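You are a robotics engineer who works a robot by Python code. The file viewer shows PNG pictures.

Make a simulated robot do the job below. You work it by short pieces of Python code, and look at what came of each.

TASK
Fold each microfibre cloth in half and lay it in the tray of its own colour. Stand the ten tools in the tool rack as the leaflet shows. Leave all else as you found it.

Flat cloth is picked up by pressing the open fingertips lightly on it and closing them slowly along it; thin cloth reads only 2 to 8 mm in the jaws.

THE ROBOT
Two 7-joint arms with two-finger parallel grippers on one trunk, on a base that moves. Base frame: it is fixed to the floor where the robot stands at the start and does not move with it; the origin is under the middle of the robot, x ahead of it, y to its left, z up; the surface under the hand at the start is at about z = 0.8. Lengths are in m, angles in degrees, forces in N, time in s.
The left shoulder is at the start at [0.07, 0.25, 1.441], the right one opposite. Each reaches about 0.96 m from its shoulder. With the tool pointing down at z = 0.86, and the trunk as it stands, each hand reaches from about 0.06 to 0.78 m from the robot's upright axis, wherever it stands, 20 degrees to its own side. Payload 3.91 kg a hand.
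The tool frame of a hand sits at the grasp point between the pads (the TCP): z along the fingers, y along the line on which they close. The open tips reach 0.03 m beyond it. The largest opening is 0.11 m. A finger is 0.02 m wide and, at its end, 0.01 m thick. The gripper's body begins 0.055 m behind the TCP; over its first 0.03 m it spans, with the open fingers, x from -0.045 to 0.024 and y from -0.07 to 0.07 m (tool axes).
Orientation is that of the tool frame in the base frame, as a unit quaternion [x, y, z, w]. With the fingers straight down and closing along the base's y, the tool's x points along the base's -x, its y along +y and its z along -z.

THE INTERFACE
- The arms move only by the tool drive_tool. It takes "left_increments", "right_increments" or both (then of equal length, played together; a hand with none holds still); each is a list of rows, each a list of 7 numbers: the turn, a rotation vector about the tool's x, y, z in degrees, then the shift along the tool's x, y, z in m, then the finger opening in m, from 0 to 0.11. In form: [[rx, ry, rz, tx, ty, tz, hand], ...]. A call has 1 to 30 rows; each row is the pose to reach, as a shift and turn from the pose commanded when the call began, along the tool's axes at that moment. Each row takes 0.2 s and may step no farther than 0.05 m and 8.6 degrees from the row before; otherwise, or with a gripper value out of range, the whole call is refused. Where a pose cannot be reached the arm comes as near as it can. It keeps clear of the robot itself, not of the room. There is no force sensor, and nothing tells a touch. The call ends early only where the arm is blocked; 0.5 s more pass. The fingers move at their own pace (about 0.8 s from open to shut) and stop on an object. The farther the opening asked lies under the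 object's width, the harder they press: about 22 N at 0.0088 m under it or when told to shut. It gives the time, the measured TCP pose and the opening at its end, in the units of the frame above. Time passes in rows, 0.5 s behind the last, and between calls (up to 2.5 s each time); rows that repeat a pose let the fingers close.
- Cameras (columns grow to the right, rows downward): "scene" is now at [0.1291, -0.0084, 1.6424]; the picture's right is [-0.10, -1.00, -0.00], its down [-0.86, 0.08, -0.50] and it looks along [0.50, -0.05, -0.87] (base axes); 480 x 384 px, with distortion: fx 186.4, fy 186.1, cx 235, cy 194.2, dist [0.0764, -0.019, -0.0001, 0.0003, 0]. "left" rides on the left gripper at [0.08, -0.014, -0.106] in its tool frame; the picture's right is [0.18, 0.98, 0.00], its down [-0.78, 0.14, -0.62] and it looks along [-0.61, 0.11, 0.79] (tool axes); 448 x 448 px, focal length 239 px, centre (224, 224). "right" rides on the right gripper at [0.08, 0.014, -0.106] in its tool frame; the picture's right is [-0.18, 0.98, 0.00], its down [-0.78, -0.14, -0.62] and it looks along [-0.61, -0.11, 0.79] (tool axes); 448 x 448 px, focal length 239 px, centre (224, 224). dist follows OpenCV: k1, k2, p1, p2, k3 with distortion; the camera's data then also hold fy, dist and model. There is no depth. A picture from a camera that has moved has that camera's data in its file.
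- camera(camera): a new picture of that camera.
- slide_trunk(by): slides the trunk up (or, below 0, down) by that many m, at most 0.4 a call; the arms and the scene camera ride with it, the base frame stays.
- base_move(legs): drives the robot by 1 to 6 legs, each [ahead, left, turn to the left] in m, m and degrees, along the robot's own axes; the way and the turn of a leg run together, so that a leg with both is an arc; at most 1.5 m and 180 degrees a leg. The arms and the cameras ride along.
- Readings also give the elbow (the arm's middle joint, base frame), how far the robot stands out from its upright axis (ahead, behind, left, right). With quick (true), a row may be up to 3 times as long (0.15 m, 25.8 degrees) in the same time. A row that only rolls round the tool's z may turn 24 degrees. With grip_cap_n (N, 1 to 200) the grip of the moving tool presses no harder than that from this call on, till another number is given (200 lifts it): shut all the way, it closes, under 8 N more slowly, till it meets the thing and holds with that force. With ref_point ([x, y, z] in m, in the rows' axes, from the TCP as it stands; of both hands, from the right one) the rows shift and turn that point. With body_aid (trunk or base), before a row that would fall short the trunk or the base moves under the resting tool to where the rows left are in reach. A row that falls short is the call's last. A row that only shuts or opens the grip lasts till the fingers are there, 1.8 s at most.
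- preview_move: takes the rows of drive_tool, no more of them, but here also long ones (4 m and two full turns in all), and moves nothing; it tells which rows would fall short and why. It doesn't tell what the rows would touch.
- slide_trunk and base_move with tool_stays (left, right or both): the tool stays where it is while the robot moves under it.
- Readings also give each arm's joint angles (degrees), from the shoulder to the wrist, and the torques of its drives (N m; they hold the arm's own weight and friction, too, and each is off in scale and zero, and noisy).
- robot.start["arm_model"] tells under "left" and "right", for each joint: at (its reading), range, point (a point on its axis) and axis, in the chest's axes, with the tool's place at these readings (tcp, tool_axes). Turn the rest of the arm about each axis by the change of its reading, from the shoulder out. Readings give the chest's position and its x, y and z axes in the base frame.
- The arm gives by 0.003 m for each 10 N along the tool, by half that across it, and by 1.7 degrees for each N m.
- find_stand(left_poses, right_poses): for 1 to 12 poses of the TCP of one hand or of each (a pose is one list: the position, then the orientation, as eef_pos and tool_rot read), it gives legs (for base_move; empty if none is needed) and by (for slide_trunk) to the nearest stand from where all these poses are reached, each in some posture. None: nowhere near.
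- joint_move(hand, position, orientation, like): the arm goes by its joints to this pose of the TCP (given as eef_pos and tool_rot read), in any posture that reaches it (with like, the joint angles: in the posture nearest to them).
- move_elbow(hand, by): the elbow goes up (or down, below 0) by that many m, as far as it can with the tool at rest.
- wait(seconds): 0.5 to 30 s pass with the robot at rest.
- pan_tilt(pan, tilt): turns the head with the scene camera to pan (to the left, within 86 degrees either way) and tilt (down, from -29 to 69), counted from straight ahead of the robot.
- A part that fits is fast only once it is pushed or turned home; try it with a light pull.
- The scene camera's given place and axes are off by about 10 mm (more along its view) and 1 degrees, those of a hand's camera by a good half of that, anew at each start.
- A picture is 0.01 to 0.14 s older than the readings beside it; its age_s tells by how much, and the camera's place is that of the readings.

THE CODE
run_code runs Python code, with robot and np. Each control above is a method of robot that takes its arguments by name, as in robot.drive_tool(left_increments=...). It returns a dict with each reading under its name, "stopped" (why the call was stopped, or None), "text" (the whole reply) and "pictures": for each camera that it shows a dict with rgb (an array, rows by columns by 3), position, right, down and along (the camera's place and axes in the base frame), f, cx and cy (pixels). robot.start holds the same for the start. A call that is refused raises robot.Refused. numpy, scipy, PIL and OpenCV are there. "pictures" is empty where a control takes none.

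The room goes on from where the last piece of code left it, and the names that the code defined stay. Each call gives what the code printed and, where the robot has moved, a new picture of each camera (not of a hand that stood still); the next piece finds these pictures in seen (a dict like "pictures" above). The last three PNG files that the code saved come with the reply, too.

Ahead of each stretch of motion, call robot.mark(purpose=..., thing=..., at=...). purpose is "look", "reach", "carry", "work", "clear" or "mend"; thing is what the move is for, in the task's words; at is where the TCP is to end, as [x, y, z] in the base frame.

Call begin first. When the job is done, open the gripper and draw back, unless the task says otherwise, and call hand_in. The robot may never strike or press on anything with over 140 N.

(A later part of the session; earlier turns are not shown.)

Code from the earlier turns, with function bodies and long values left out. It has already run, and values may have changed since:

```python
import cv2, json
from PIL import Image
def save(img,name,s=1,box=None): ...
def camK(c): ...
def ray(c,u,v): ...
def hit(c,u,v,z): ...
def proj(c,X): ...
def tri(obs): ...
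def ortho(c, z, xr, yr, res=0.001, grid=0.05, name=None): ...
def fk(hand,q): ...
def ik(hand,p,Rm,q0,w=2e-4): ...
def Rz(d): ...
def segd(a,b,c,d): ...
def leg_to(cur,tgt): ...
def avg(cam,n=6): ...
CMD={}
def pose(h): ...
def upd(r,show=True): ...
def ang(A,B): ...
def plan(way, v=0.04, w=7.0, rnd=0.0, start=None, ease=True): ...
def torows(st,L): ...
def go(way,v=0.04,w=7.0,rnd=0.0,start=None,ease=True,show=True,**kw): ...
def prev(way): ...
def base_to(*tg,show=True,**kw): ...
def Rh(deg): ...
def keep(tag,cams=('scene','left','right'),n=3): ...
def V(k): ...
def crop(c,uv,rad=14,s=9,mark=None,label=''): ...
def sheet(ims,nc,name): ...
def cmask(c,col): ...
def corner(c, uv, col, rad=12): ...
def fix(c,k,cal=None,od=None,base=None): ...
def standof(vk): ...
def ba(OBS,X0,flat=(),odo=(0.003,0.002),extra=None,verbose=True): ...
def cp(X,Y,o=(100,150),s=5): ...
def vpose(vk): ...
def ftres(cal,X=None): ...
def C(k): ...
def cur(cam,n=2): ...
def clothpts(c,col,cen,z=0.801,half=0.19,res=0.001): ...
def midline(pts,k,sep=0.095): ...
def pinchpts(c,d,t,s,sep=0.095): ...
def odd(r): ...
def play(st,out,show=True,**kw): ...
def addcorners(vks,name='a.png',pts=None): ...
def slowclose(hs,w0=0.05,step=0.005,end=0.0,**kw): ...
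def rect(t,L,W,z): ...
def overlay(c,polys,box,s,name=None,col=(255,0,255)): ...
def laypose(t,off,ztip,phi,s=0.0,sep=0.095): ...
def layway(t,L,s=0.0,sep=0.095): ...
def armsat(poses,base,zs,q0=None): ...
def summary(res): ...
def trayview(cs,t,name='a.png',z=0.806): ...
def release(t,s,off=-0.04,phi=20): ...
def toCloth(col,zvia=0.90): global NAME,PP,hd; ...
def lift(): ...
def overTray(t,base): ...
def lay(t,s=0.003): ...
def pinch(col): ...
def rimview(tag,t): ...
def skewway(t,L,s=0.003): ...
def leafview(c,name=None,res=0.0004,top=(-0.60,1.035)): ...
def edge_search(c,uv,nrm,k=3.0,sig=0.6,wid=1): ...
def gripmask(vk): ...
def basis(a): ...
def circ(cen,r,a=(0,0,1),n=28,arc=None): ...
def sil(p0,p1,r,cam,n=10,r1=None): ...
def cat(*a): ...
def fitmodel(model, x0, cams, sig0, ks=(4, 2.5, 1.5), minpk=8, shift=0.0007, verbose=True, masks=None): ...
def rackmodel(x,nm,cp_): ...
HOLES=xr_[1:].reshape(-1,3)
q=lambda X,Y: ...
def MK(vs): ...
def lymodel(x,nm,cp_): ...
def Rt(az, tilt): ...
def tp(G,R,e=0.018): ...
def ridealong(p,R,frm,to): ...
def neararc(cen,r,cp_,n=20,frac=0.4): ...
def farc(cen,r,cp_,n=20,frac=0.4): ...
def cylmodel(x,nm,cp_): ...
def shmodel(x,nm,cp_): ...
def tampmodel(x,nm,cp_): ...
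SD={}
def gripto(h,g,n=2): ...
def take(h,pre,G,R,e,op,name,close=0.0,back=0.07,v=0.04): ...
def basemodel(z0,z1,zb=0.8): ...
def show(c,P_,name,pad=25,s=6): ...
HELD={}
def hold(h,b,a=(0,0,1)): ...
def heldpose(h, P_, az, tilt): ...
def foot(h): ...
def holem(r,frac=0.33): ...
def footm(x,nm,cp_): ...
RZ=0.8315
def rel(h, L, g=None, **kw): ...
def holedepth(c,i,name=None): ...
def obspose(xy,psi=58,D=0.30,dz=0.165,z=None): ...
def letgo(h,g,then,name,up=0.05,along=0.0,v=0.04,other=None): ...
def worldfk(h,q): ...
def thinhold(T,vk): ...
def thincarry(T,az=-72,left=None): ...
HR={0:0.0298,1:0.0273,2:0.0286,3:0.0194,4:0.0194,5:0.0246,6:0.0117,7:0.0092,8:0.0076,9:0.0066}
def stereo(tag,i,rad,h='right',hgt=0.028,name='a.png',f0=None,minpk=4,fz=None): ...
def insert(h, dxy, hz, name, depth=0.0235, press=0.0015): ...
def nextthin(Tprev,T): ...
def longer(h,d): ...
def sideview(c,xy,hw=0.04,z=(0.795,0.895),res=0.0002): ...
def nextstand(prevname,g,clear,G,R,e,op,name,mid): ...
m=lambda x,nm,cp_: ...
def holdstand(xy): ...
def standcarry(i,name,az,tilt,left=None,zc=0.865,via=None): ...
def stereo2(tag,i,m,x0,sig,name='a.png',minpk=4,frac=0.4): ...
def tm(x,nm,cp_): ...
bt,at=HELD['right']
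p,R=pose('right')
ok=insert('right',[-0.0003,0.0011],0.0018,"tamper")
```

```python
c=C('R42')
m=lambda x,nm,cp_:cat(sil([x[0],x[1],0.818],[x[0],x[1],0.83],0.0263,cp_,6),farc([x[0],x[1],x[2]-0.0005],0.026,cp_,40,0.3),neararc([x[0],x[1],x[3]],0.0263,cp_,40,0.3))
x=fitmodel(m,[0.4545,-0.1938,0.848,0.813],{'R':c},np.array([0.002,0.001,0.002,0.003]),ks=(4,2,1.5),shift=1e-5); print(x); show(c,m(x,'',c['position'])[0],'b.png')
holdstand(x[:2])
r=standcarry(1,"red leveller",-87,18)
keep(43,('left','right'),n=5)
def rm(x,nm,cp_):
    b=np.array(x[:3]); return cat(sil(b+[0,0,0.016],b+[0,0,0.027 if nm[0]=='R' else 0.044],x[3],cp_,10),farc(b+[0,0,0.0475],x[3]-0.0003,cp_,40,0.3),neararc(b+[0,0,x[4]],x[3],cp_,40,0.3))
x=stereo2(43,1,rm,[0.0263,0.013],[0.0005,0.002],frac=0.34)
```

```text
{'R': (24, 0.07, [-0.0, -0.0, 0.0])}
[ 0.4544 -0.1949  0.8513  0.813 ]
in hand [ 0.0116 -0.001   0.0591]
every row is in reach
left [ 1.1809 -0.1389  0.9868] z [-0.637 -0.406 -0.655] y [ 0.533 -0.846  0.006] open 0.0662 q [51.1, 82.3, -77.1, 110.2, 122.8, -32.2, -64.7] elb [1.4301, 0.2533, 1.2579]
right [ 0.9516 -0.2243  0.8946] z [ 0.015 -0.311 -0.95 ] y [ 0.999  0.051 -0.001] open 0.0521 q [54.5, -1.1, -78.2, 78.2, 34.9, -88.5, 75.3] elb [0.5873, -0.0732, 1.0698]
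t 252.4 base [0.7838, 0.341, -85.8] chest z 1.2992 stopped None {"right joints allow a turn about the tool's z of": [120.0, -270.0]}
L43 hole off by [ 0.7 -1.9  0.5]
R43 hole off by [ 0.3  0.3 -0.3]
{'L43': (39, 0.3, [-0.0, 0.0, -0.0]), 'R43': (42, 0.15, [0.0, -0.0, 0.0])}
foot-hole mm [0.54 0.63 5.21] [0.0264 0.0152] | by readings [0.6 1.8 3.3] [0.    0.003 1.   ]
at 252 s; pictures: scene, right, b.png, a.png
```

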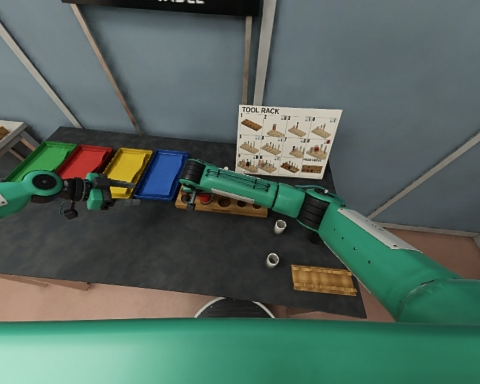

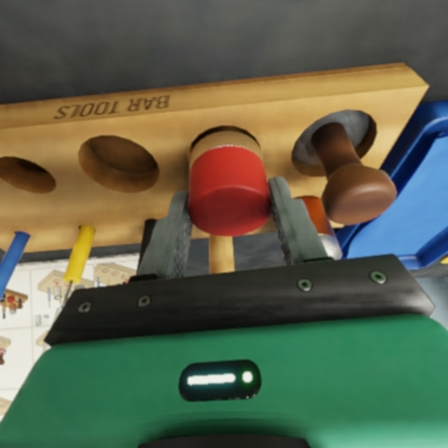

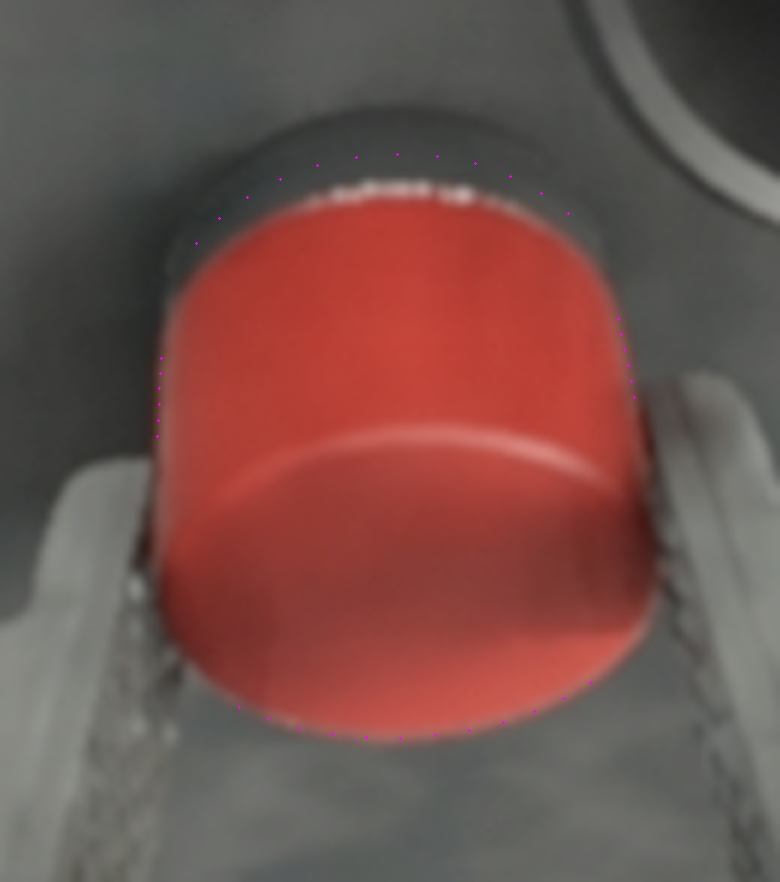

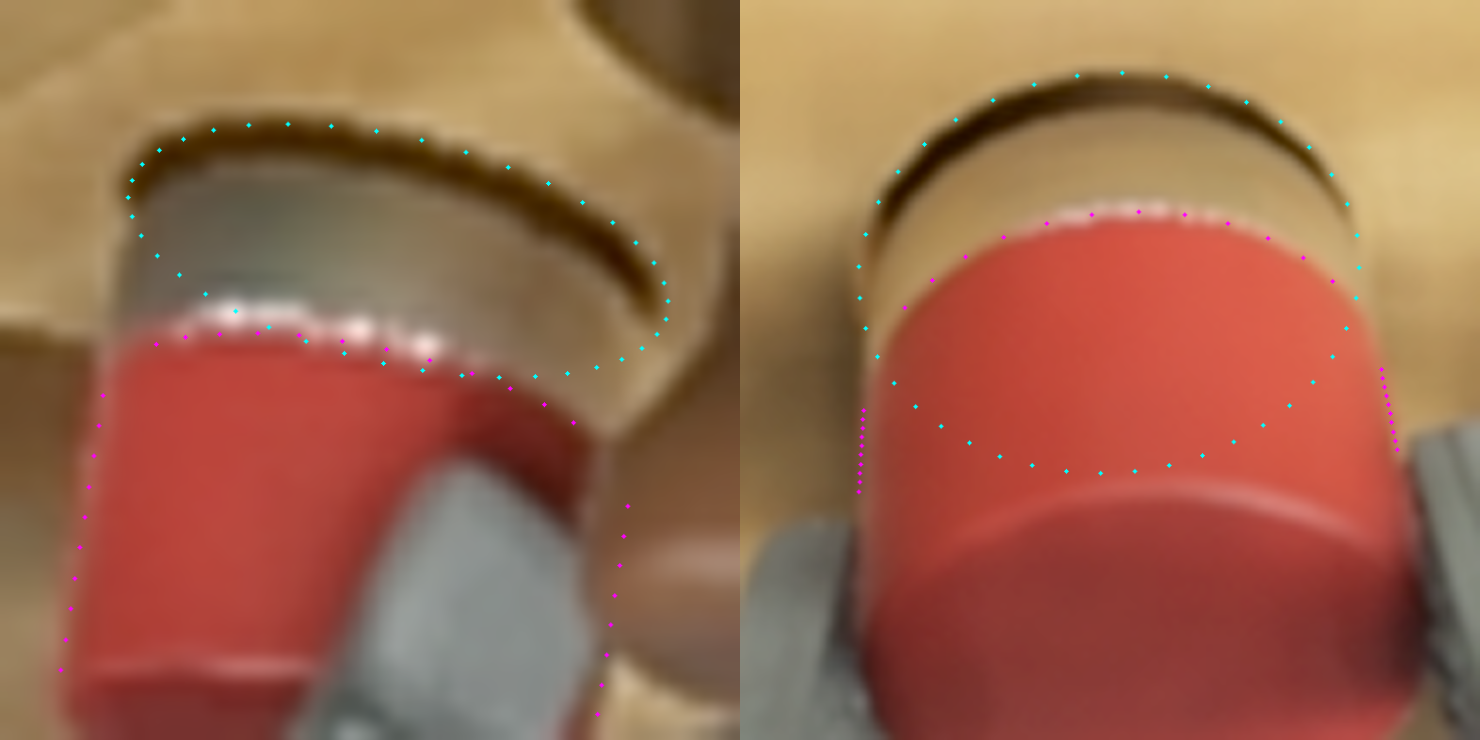

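```python
ok=insert('right',[-0.0005,-0.0007],0.004,"red leveller"); print(ok)
if ok:
    keep(44,('left','right'),n=2)
    Image.fromarray(np.hstack([cv2.resize(V(k)['rgb'][60:240,130:310],None,fx=4,fy=4,interpolation=cv2.INTER_CUBIC) for k in ('L44','R44')])).save('b.png')
    vs=['R42','R0','R3','L0','R20']
    m=lambda x,nm,cp_:cat(farc([x[0],x[1],x[3]],x[2],cp_,30,0.5),sil([x[0],x[1],0.81],[x[0],x[1],0.86],x[2],cp_,6))
    x=fitmodel(m,[0.495,-0.109,0.0272,0.87],{k:C(k) for k in vs},0.003,ks=(4,2,1.5),shift=0.0007,masks=MK(vs),minpk=5); print(x); SD['cup']=x
    c=C('R42'); show(c,m(x,'',c['position'])[0],'a.png',10,3)
```

```text
stage 1 short by 0.0013 [-0.05 -0.8  -0.05 -0.33 -0.1   0.08 -0.03]
stage 2 short by 0.0030 [-0.76  0.1  -0.13  0.15  0.05  0.03  0.03] open 0.0521
True
{'R42': (15, 0.41, [-0.0, -0.1, 0.1]), 'R0': (15, 0.74, [0.0, -0.1, -0.0]), 'R3': (6, 0.79, [0.0, -0.0, -0.0]), 'L0': (6, 0.7, [0.1, 0.0, 0.0]), 'R20': (14, 0.37, [0.0, 0.0, -0.0])}
[ 0.4955 -0.1095  0.0274  0.87  ]
at 255 s; pictures: scene, right, b.png, a.png
```

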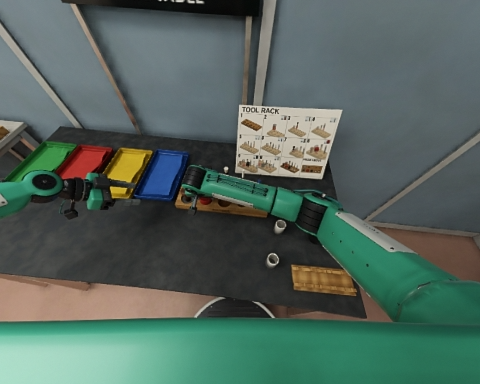

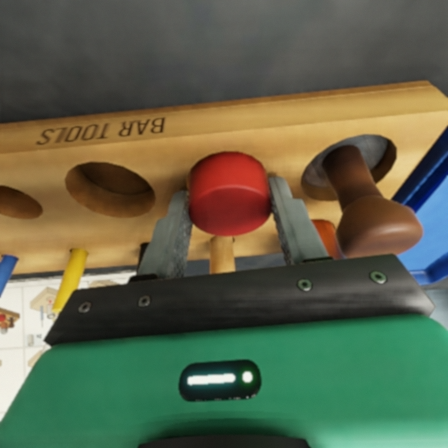

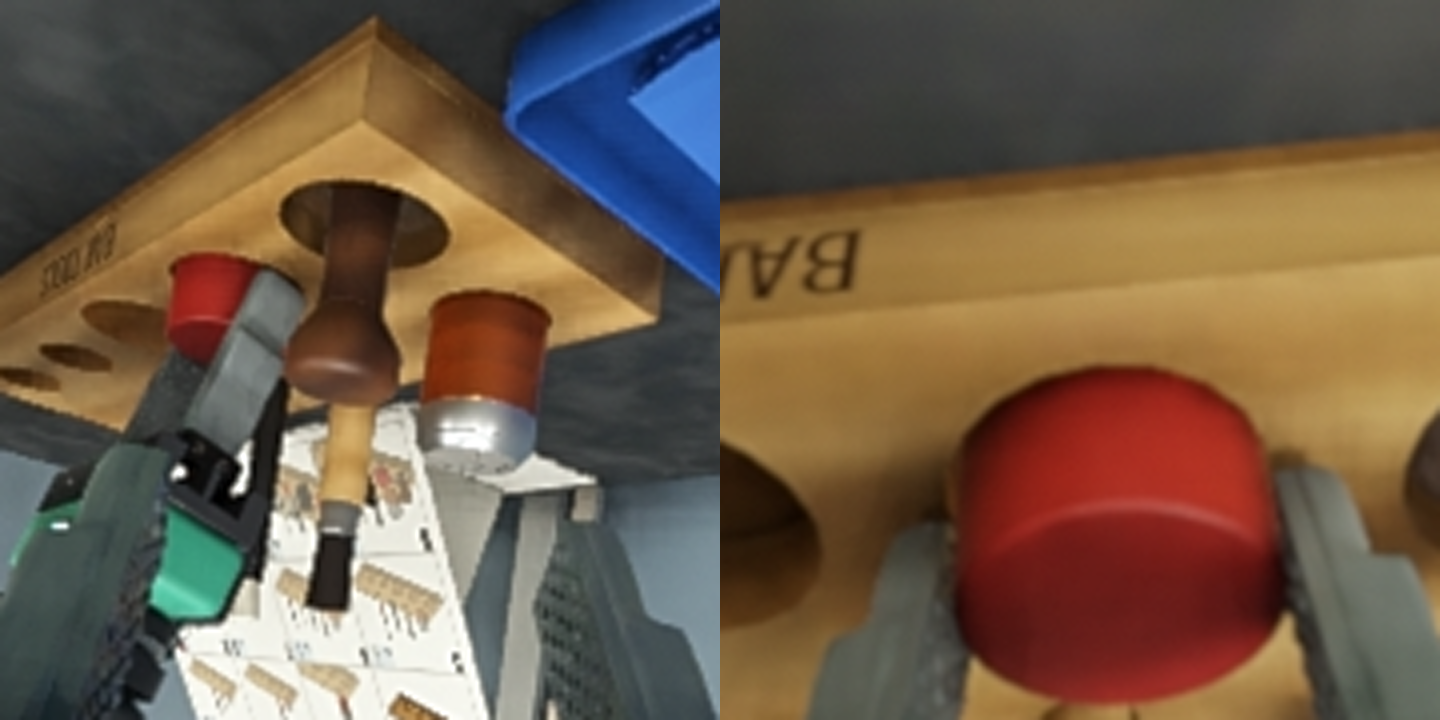

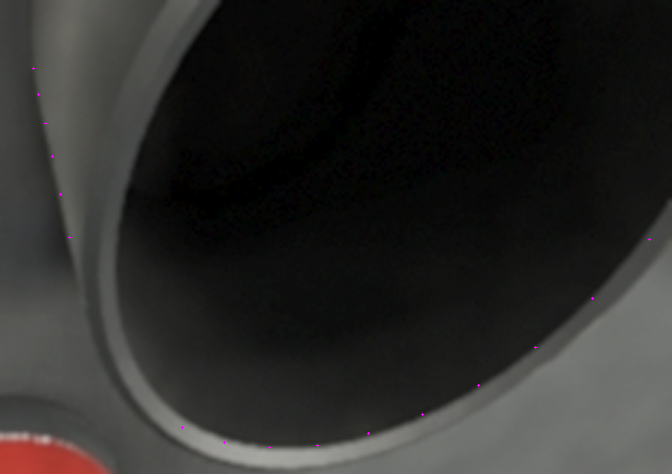

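```python
r=nextstand("red leveller",0.066,np.array([0,0.008,0.055]),[0.495,-0.1103,0.862],Rt(-88,18),0.016,0.078,"black cup",[0.72,-0.14,0.96])
keep(45,('right',),n=5)
c=C('R45')
m=lambda x,nm,cp_:cat(sil([x[0],x[1],0.808],[x[0],x[1],0.84],x[2],cp_,8),farc([x[0],x[1],x[3]],x[2],cp_,40,0.25),neararc([x[0],x[1],0.8],x[2],cp_,40,0.3))
x=fitmodel(m,[0.495,-0.1103,0.0275,0.871],{'R':c},np.array([0.002,0.002,0.0005,0.002]),ks=(4,2,1.5),shift=1e-5,minpk=3); print(x); show(c,m(x,'',c['position'])[0],'b.png',15,5)
```

```text
every row is in reach
left [ 1.1786 -0.1403  0.9851] z [-0.637 -0.404 -0.656] y [ 0.532 -0.847  0.005] open 0.0662 q [51.0, 82.2, -77.1, 109.9, 123.1, -32.4, -65.0] elb [1.4301, 0.2533, 1.2579]
right [ 0.4936 -0.1045  0.8765] z [ 0.015 -0.308 -0.951] y [0.999 0.034 0.005] open 0.0547 q [34.6, 68.2, -71.8, 126.3, 36.7, -66.8, 67.4] elb [0.1821, 0.1263, 1.1649]
t 261.3 base [0.7838, 0.341, -85.8] chest z 1.2993 stopped None {"right joints allow a turn about the tool's z of": [190.0, -270.0]}
{'R': (36, 0.29, [-0.0, -0.0, 0.0])}
[ 0.4925 -0.1106  0.0278  0.8666]
at 261 s; pictures: scene, right, b.png
```

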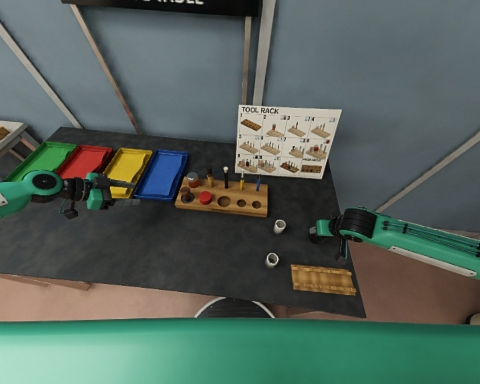

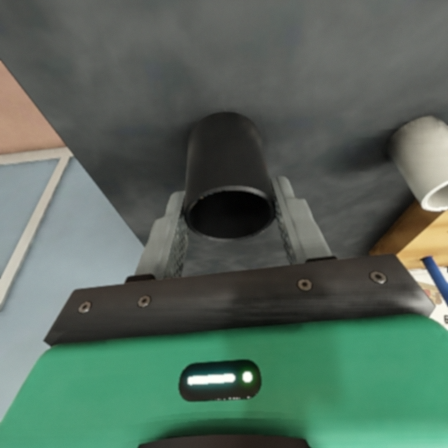

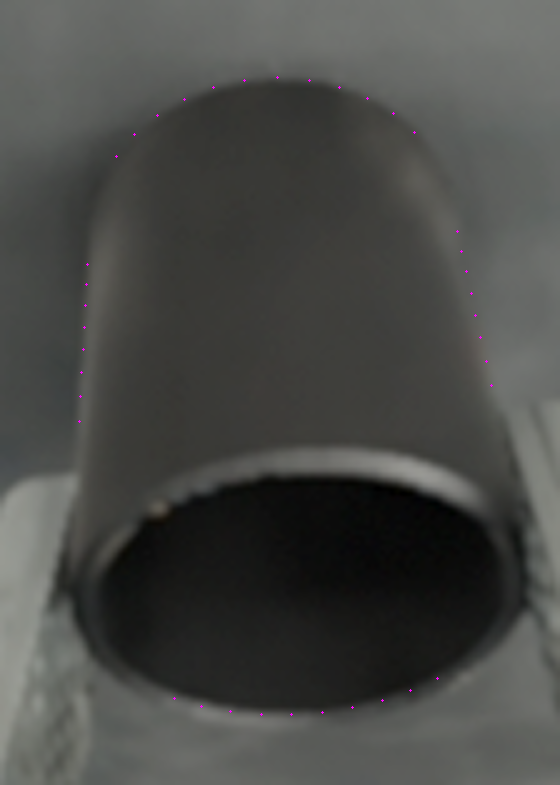

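```python
holdstand([0.4932,-0.1104])
r=standcarry(2,"black cup",-88,18,left=obspose(HOLES[3],55,0.37),zc=0.878,via=[0.70,-0.175,0.882])
keep(46,('left','right'),n=5)
def cm(h1):
    def m(x,nm,cp_):
        b=np.array(x[:3]); return cat(sil(b+[0,0,0.004],b+[0,0,h1],x[3],cp_,12),neararc(b,x[3]-0.0003,cp_,40,0.3))
    return m
x=stereo2(46,2,cm(0.035),[0.0275],[0.0005],frac=0.36)
```

```text
in hand [ 0.018  -0.001   0.0746]
every row is in reach
left [ 0.9957 -0.0983  0.9985] z [-0.672 -0.432 -0.602] y [ 0.541 -0.841  0.001] open 0.0662 q [53.2, 70.9, -83.7, 129.9, 60.6, -23.2, 1.4] elb [1.4121, 0.1933, 1.2107]
right [ 0.8732 -0.2233  0.9089] z [ 0.012 -0.306 -0.952] y [0.999 0.033 0.002] open 0.0547 q [54.1, 10.0, -76.8, 90.9, 37.1, -90.9, 76.0] elb [0.5118, -0.0744, 1.0701]
t 265.6 base [0.7838, 0.341, -85.8] chest z 1.3001 stopped None {"left joints allow a turn about the tool's z of": [270.0, -180.0], "right joints allow a turn about the tool's z of": [130.0, -270.0]}
L46 hole off by [ 0.  -0.4  0.5]
R46 hole off by [-1.   0.8 -0.6]
{'L46': (36, 0.16, [0.0, -0.0, -0.0]), 'R46': (33, 0.37, [-0.0, 0.0, 0.0])}
foot-hole mm [1.56 1.13 0.35] [0.0277] | by readings [2.2 1.  0.9] [ 0.0028 -0.0027  1.    ]
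at 266 s; pictures: scene, right, left, a.png
```

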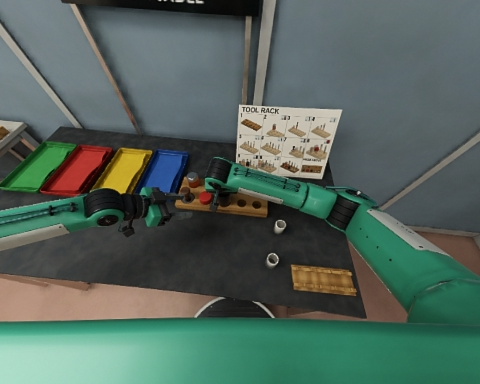

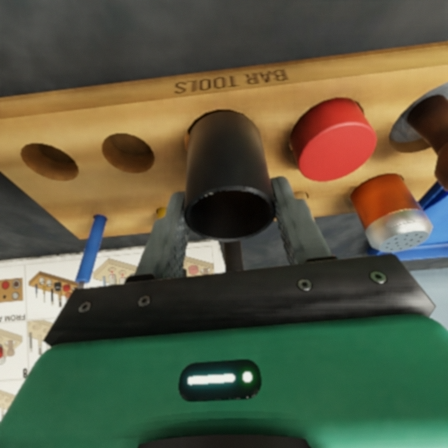

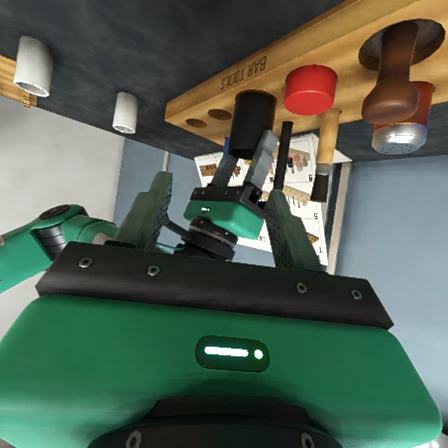

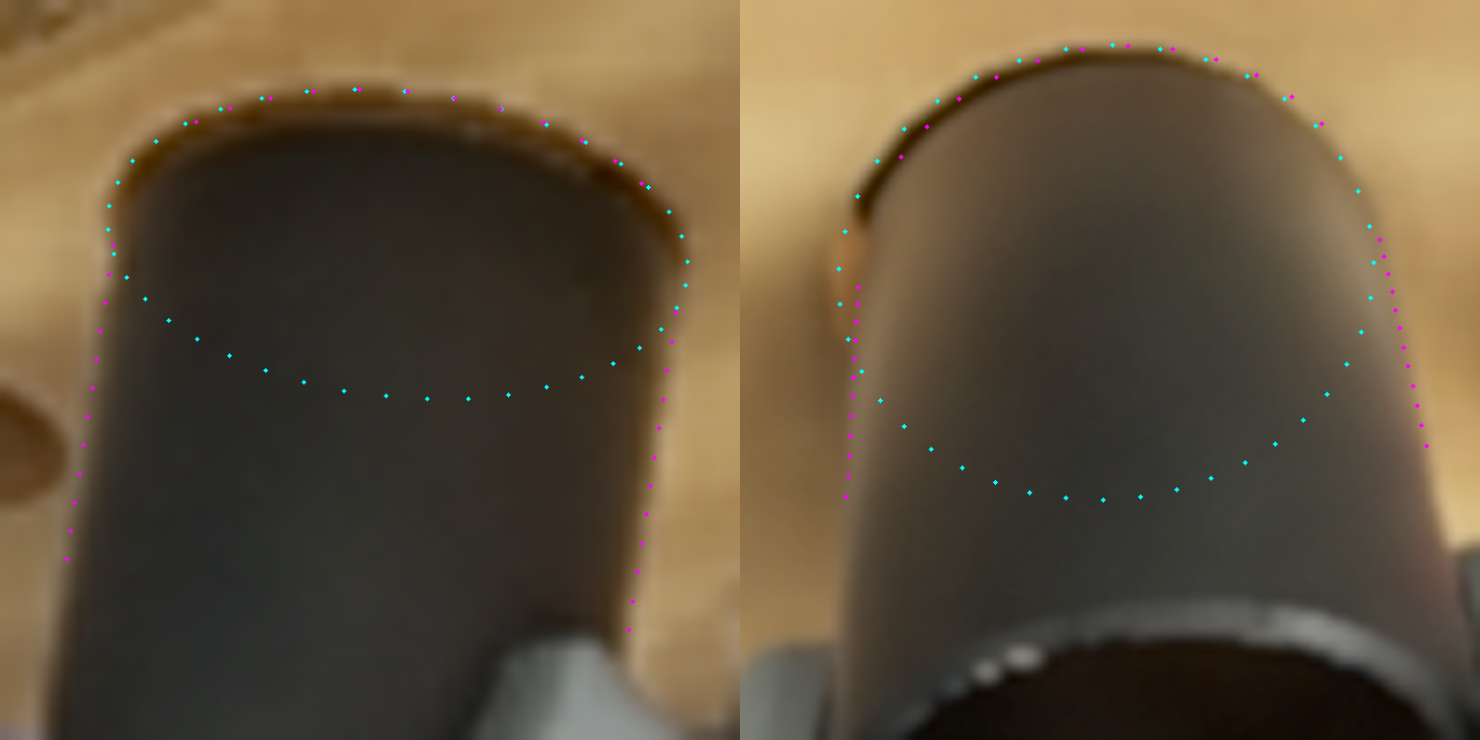

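```python
ok=insert('right',[-0.0016,-0.0011],0.0025,"black cup"); print(ok,foot('right'))
keep(47,('left','right'),n=2)
Image.fromarray(np.hstack([cv2.resize(V(k)['rgb'][60:240,160:340],None,fx=4,fy=4,interpolation=cv2.INTER_CUBIC) for k in ('L47','R47')])).save('b.png')
```

```text
stage 1 short by 0.0019 [ 0.31  0.42 -0.05  0.42 -0.02 -0.01  0.06]
stage 2 short by 0.0034 [-0.61  0.66 -0.84 -0.46  0.14 -0.16  0.04] open 0.0547
True (array([ 0.8689, -0.2313,  0.8083]), array([ 0.0028, -0.0027,  1.    ]))
at 268 s; pictures: scene, right, b.png
```

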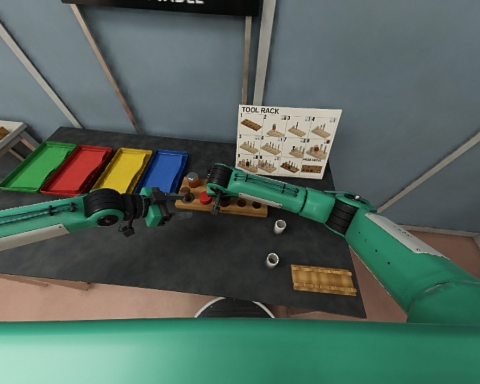

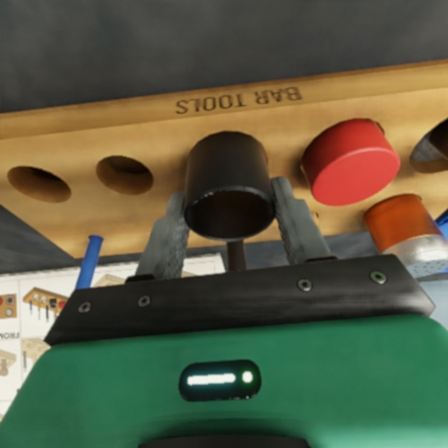

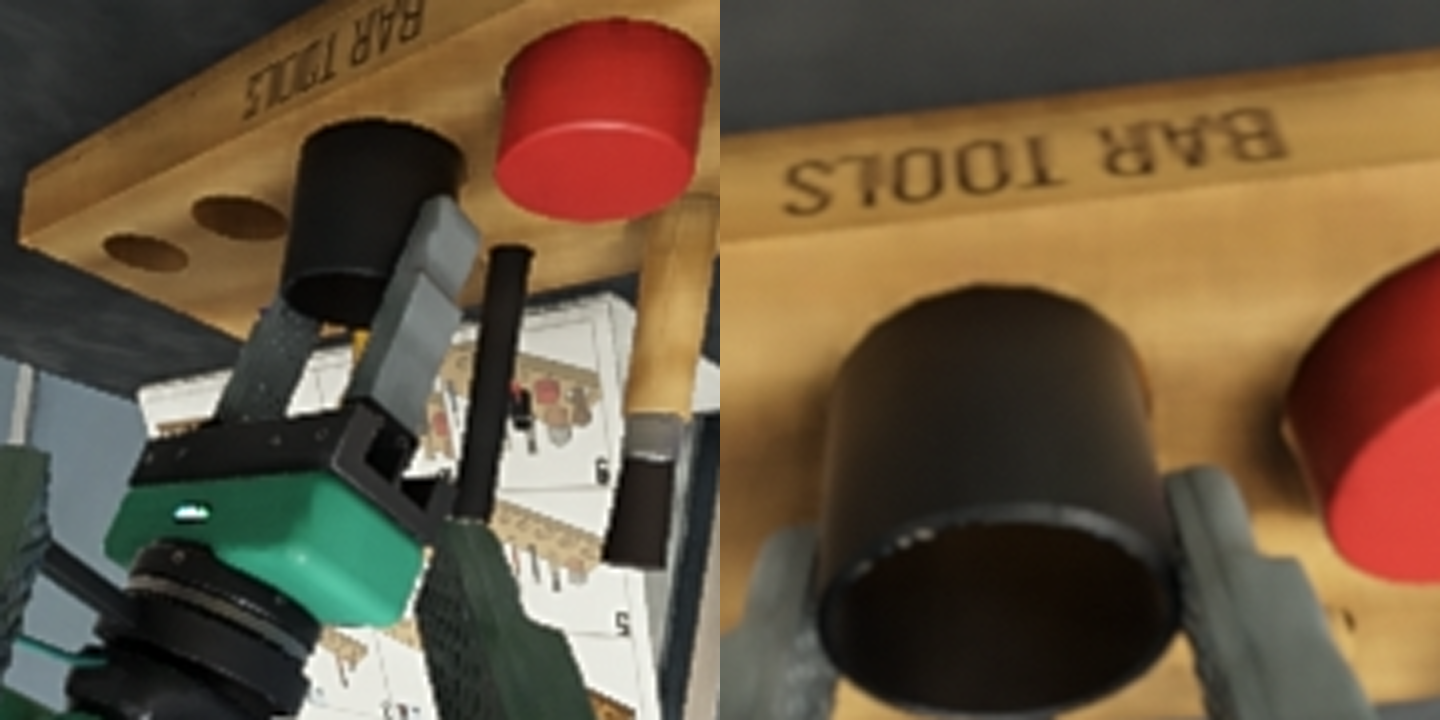

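```python
r=nextstand("black cup",0.067,np.array([0,0.008,0.055]),[0.642,-0.128,0.847],Rt(-88,18),0.016,0.058,"white tube",[0.74,-0.16,0.95])
keep(48,('right',),n=5)
def tubefit(vk,xy):
    c=C(vk); m=lambda x,nm,cp_:cat(sil([x[0],x[1],0.806],[x[0],x[1],0.828],x[2],cp_,8),farc([x[0],x[1],x[3]],x[2],cp_,40,0.25),neararc([x[0],x[1],0.8],x[2]-0.0004,cp_,40,0.3))
    x=fitmodel(m,[*xy,0.0183,0.857],{'R':c},np.array([0.002,0.002,0.0005,0.002]),ks=(4,2,1.5),shift=1e-5,minpk=3); print(x); show(c,m(x,'',c['position'])[0],'b.png',15,5); return x
x=tubefit('R48',[0.642,-0.128])
if 0.034<r['right_opening']<0.039:
    holdstand([x[0],(x[1]-0.128)/2])
    r=standcarry(3,"white tube",-88,18,zc=0.858,via=[0.715,-0.18,0.862])
    keep(49,('left','right'),n=5)
    x=stereo2(49,3,cm(0.026),[0.0183],[0.0005],frac=0.36)
```

```text
every row is in reach
left [ 0.9951 -0.0996  0.9978] z [-0.672 -0.432 -0.602] y [ 0.541 -0.841  0.001] open 0.0662 q [53.2, 70.9, -83.8, 129.8, 60.9, -23.1, 1.1] elb [1.4142, 0.1939, 1.2144]
right [ 0.6404 -0.1231  0.8625] z [ 0.007 -0.311 -0.95 ] y [ 0.999  0.035 -0.004] open 0.0367 q [40.7, 44.9, -77.2, 120.7, 31.2, -82.7, 76.4] elb [0.2818, 0.0363, 1.0789]
t 273.3 base [0.7838, 0.341, -85.8] chest z 1.2989 stopped None {"right joints allow a turn about the tool's z of": [170.0, -290.0]}
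{'R': (38, 0.15, [-0.0, -0.0, 0.0])}
[ 0.6402 -0.1283  0.0178  0.8588]
in hand [ 0.0147 -0.0001  0.061 ]
every row is in reach
left [ 0.9956 -0.0996  0.9978] z [-0.672 -0.432 -0.602] y [ 0.541 -0.841  0.001] open 0.0662 q [53.1, 70.9, -83.8, 129.9, 60.7, -23.1, 1.3] elb [1.4149, 0.1926, 1.2127]
right [ 0.7974 -0.2231  0.8983] z [ 0.008 -0.31  -0.951] y [ 0.999  0.034 -0.003] open 0.0367 q [51.5, 20.2, -75.7, 98.6, 37.0, -89.2, 73.9] elb [0.4373, -0.0593, 1.0658]
t 276.0 base [0.7838, 0.341, -85.8] chest z 1.2996 stopped None {"right joints allow a turn about the tool's z of": [140.0, -280.0]}
L49 hole off by [ 0.3 -0.8  0.5]
R49 hole off by [-0.4  0.7 -0.6]
{'L49': (36, 0.08, [-0.0, 0.0, -0.0]), 'R49': (36, 0.2, [0.0, -0.0, 0.0])}
foot-hole mm [ 1.38 -0.92  4.02] [0.0188] | by readings [ 1.9 -1.2  4.3] [-0.0016 -0.0012  1.    ]
at 276 s; pictures: scene, right, b.png, a.png
```

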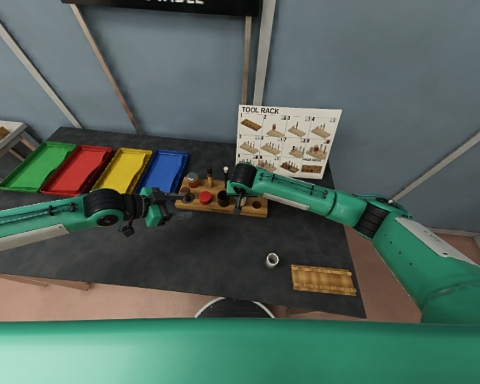

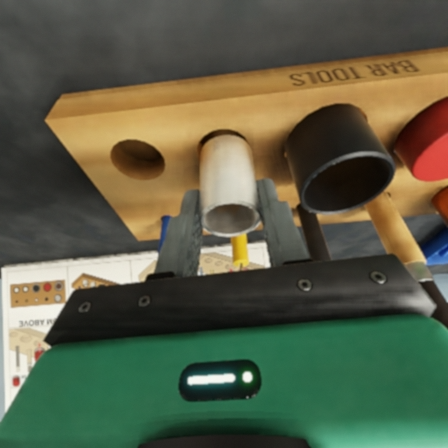

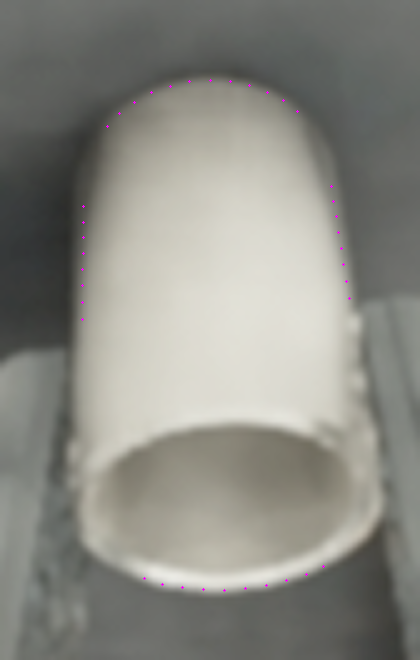

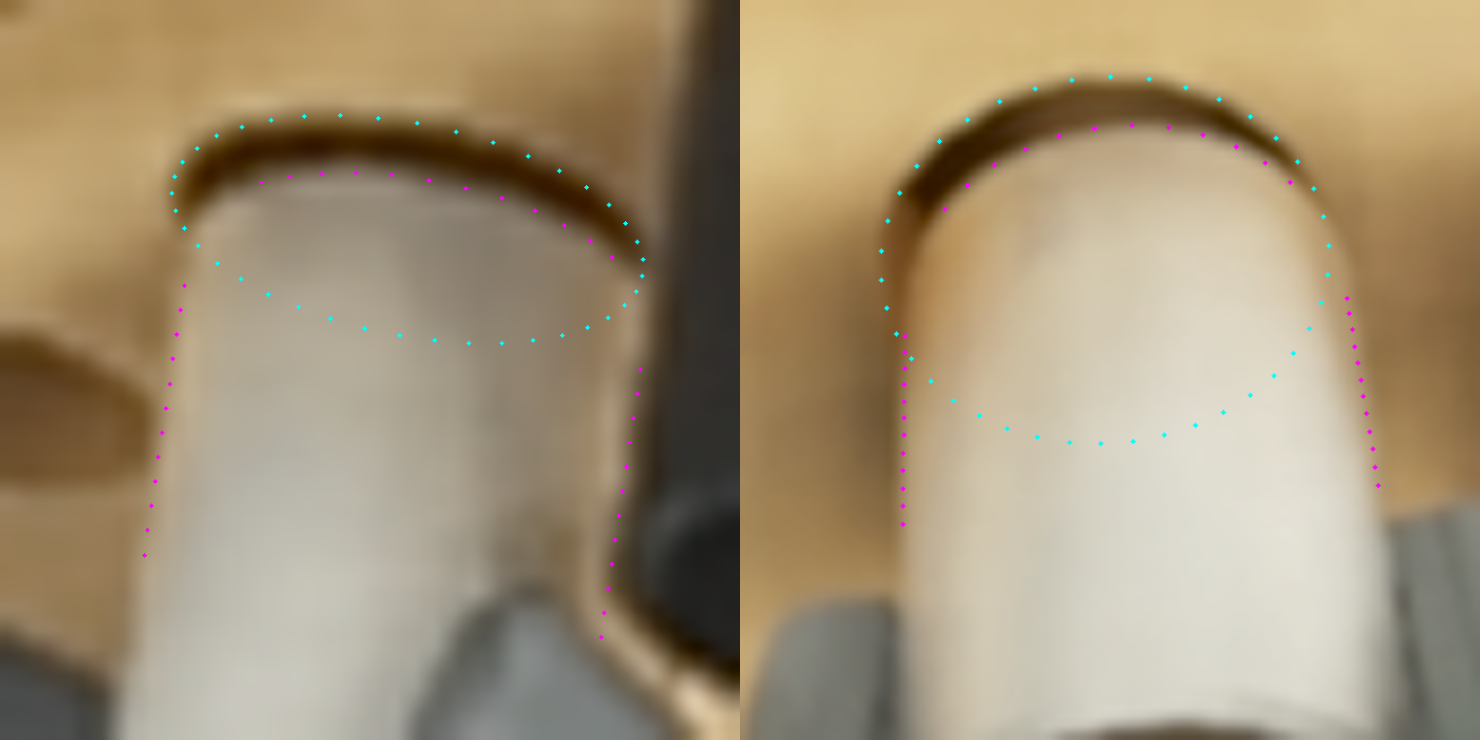

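```python
ok=insert('right',[-0.0014,0.0007],0.004,"white tube"); print(ok,foot('right'))
if ok:
    keep(50,('left','right'),n=2)
    Image.fromarray(np.hstack([cv2.resize(V(k)['rgb'][60:240,140:320],None,fx=4,fy=4,interpolation=cv2.INTER_CUBIC) for k in ('L50','R50')])).save('c.png')
    r=nextstand("white tube",0.048,np.array([0,0.008,0.05]),[0.676,0.003,0.847],Rt(-88,18),0.016,0.058,"white tube",[0.73,-0.09,0.935])
    keep(51,('right',),n=5)
    x=tubefit('R51',[0.676,0.003])
    if 0.034<r['right_opening']<0.039:
        holdstand([x[0],(x[1]+0.003)/2])
        r=standcarry(4,"white tube",-88,18,zc=0.85,via=[0.70,-0.11,0.858])
        keep(52,('left','right'),n=5)
        x=stereo2(52,4,cm(0.026),[0.0183],[0.0005],frac=0.36)
```

```text
stage 1 short by 0.0007 [-0.27 -0.47 -0.03 -0.24  0.03  0.11 -0.04]
stage 2 short by 0.0024 [-1.15 -0.27 -0.94 -0.57  0.13  0.1  -0.06] open 0.0367
True (array([ 0.7951, -0.2269,  0.8092]), array([-0.0014, -0.0014,  1.    ]))
every row is in reach
left [ 0.9948 -0.0987  0.9973] z [-0.672 -0.432 -0.602] y [ 0.541 -0.841  0.001] open 0.0662 q [53.2, 70.9, -83.9, 129.7, 60.9, -23.0, 1.1] elb [1.4124, 0.1889, 1.2132]
right [0.6759 0.0082 0.8622] z [ 0.009 -0.311 -0.95 ] y [ 1.     0.029 -0.   ] open 0.0368 q [34.4, 40.8, -87.5, 133.3, 17.8, -93.7, 91.2] elb [0.3041, 0.0574, 1.0411]
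t 283.9 base [0.7838, 0.341, -85.8] chest z 1.2999 stopped None {"right joints allow a turn about the tool's z of": [160.0, -310.0]}
{'R': (38, 0.15, [-0.0, 0.0, -0.0])}
[0.675  0.0033 0.0178 0.8589]
in hand [ 0.0146 -0.001   0.0607]
every row is in reach
left [ 0.9951 -0.0987  0.9973] z [-0.672 -0.432 -0.602] y [ 0.541 -0.841  0.001] open 0.0662 q [53.2, 71.0, -83.8, 129.9, 60.8, -23.1, 1.2] elb [1.4153, 0.1909, 1.2108]
right [ 0.7314 -0.2201  0.8982] z [ 0.014 -0.307 -0.952] y [0.999 0.039 0.002] open 0.0368 q [51.1, 29.4, -75.7, 104.6, 39.0, -86.3, 72.4] elb [0.3792, -0.0403, 1.0772]
t 286.6 base [0.7838, 0.341, -85.8] chest z 1.2987 stopped None {"right joints allow a turn about the tool's z of": [150.0, -280.0]}
L52 hole off by [-0.2 -0.5  1. ]
R52 hole off by [-1.4  0.6 -0.4]
{'L52': (34, 0.19, [-0.0, 0.0, -0.0]), 'R52': (36, 0.23, [0.0, -0.0, 0.0])}
foot-hole mm [0.62 0.94 3.94] [0.018] | by readings [ 0.3 -0.5  4.5] [-0.0025 -0.0045  1.    ]
at 287 s; pictures: scene, right, c.png, b.png, a.png
```

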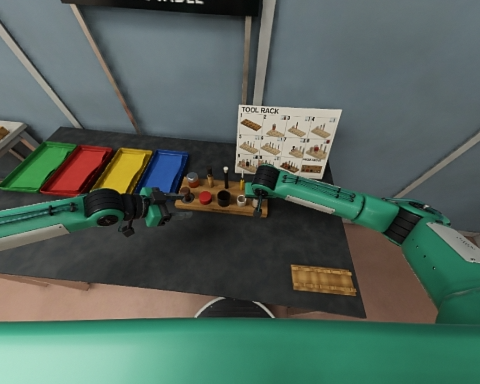

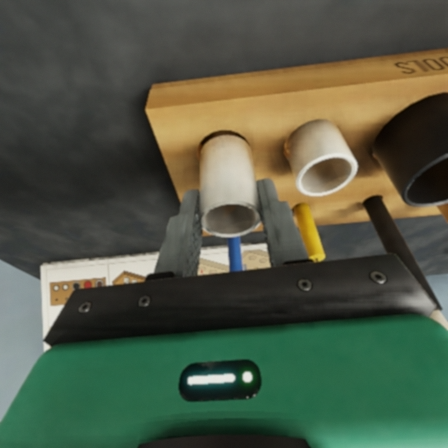

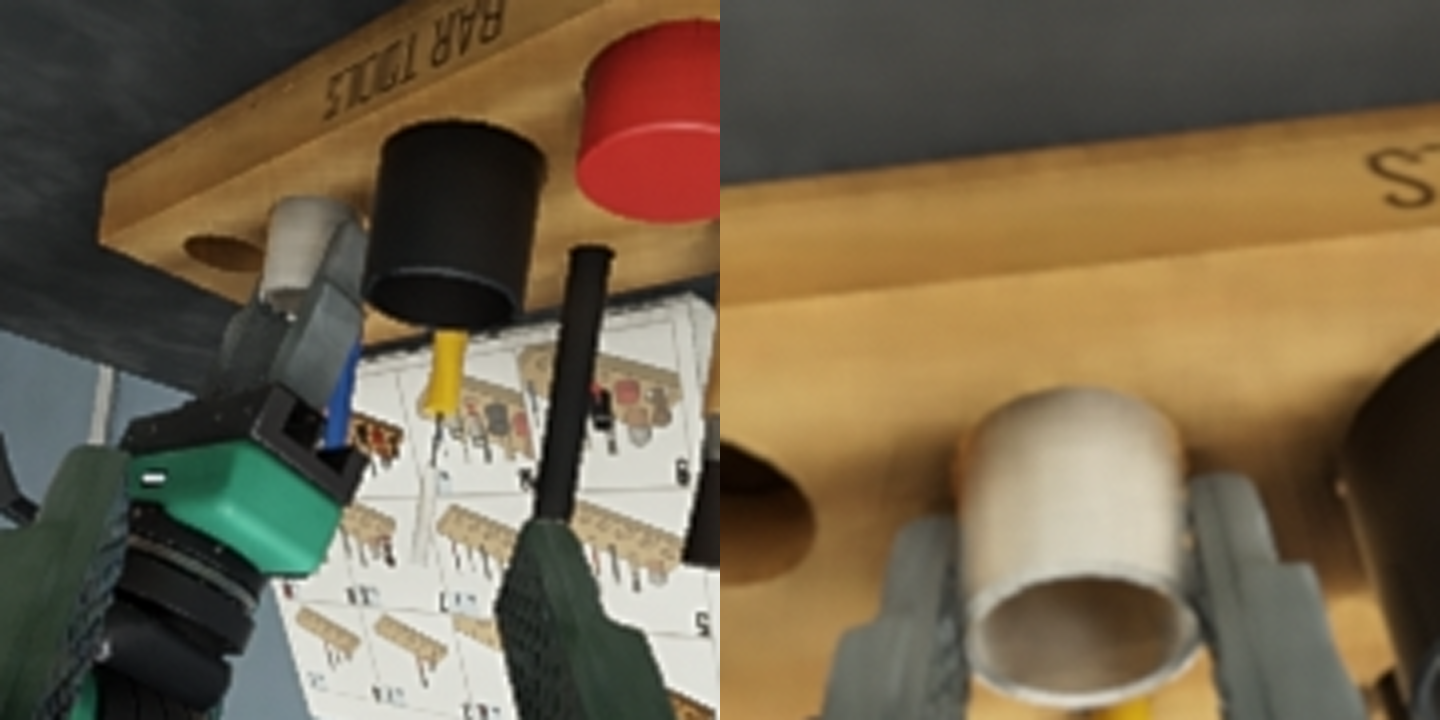

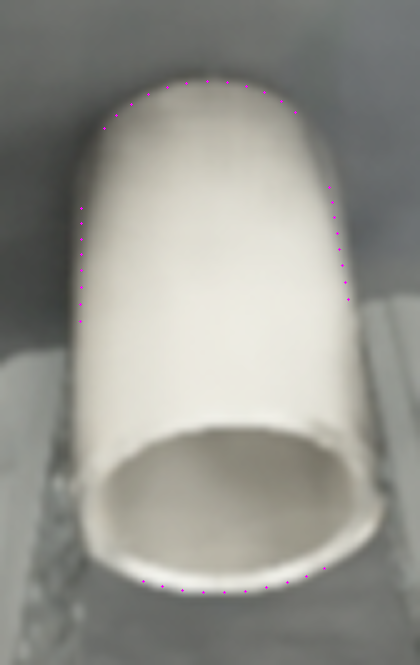

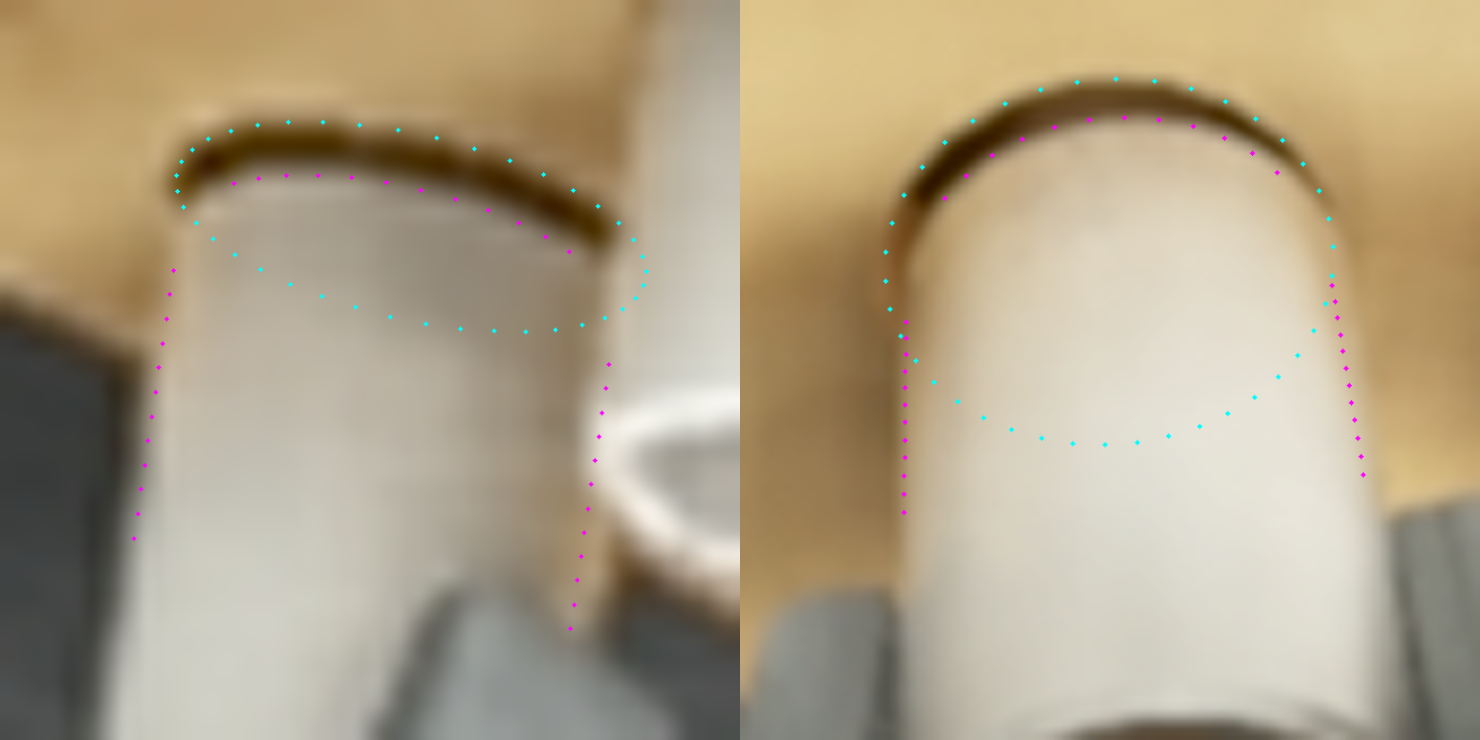

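```python
ok=insert('right',[-0.0009,-0.0002],0.004,"white tube"); print(ok,foot('right'))
if ok:
    p,R=CMD['right']; pl,Rl=pose('left')
    way={'right':[(p+[0,0.008,0.055],R,0.048),(np.array([0.70,-0.02,1.01]),Rt(-80,18),0.11)],
         'left':[(pl+[0.005,0.008,0.004],Rl,0.11),(np.array([1.04,-0.02,1.03]),Rt(-135,45),0.11)]}
    if 'every row' in prev(way):
        st={'right':(p,R),'left':(pl,Rl)}
        _,out=plan(way,v=[0.02,0.04],rnd=1.0,start=st)
        out['right']=[(p,R,0.048)]*2+out['right']; out['left']=[(pl,Rl,0.11)]*2+out['left']
        robot.mark(purpose="clear",thing="white tube",at=[0.70,-0.02,1.01])
        r=play(st,out)
        keep(53,n=5)
        Image.fromarray(cv2.resize(V('L53')['rgb'][0:250][::-1,::-1],None,fx=3.2,fy=3.2,interpolation=cv2.INTER_CUBIC)).save('a.png')
        Image.fromarray(cv2.resize(V('R53')['rgb'][0:280][::-1,::-1],None,fx=3,fy=3,interpolation=cv2.INTER_CUBIC)).save('b.png')
        save(V('S53')['rgb'],'c.png',4,(0,90,370,320))
```

```text
stage 1 short by 0.0000 [ 0.16 -0.74  0.1  -0.3   0.09  0.01 -0.06]
stage 2 short by 0.0017 [-1.65 -0.41 -1.39 -1.2   0.21  0.    0.01] open 0.0368
True (array([ 0.7301, -0.223 ,  0.8087]), array([-0.    , -0.0014,  1.    ]))
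left hand would fall short: row 2 (row 2: joint 4 at its end (1 is at the shoulder); short by 0.009 m and 2.0 degrees; the last pose is in reach with the trunk moved by 0.05 m; with body_aid the robot looks for a place from which the rows are in reach)
at 289 s; pictures: scene, right
```

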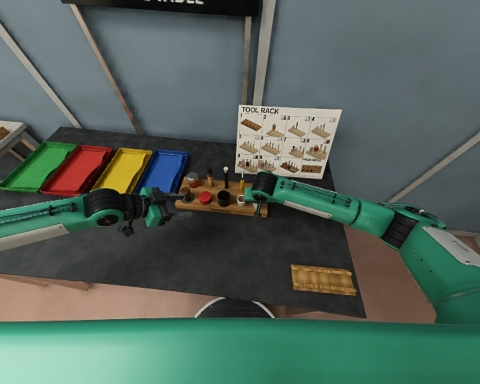

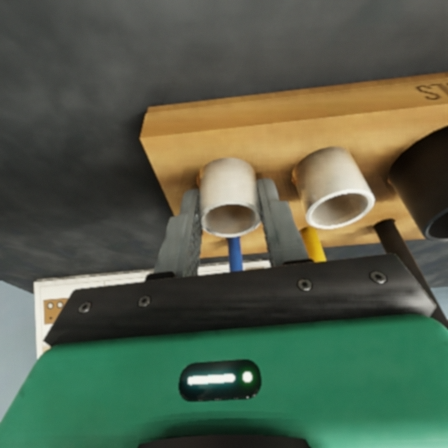

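```python
p,R=CMD['right']
way={'right':[(p+[0,0.008,0.055],R,0.048),(np.array([0.68,-0.05,1.0]),Rt(-78,20),0.11)]}
if 'every row' in prev(way):
    st={'right':(p,R)}
    _,out=plan(way,v=[0.02,0.04],rnd=1.0,start=st)
    out['right']=[(p,R,0.048)]+out['right']
    robot.mark(purpose="clear",thing="white tube",at=[0.68,-0.05,1.0])
    r=play(st,out)
    keep(53,n=5)
    Image.fromarray(cv2.resize(V('L53')['rgb'][0:250][::-1,::-1],None,fx=3.2,fy=3.2,interpolation=cv2.INTER_CUBIC)).save('a.png')
    Image.fromarray(cv2.resize(V('R53')['rgb'][0:280][::-1,::-1],None,fx=3,fy=3,interpolation=cv2.INTER_CUBIC)).save('b.png')
    save(V('S53')['rgb'],'c.png',4,(0,90,370,320))
```

```text
every row is in reach
left [ 0.9948 -0.0987  0.9974] z [-0.672 -0.432 -0.602] y [ 0.541 -0.841  0.001] open 0.0662 q [53.2, 70.9, -83.8, 129.8, 60.9, -23.1, 1.1] elb [1.4135, 0.1898, 1.2136]
right [ 0.6794 -0.0521  1.0009] z [ 0.076 -0.328 -0.941] y [0.978 0.208 0.007] open 0.1103 q [49.9, 41.4, -75.4, 141.2, 40.7, -100.7, 80.0] elb [0.3022, -0.0075, 1.1029]
t 292.7 base [0.7838, 0.341, -85.8] chest z 1.2993 stopped None {"right joints allow a turn about the tool's z of": [110.0, -300.0]}
at 293 s; pictures: scene, right, a.png, b.png, c.png
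```

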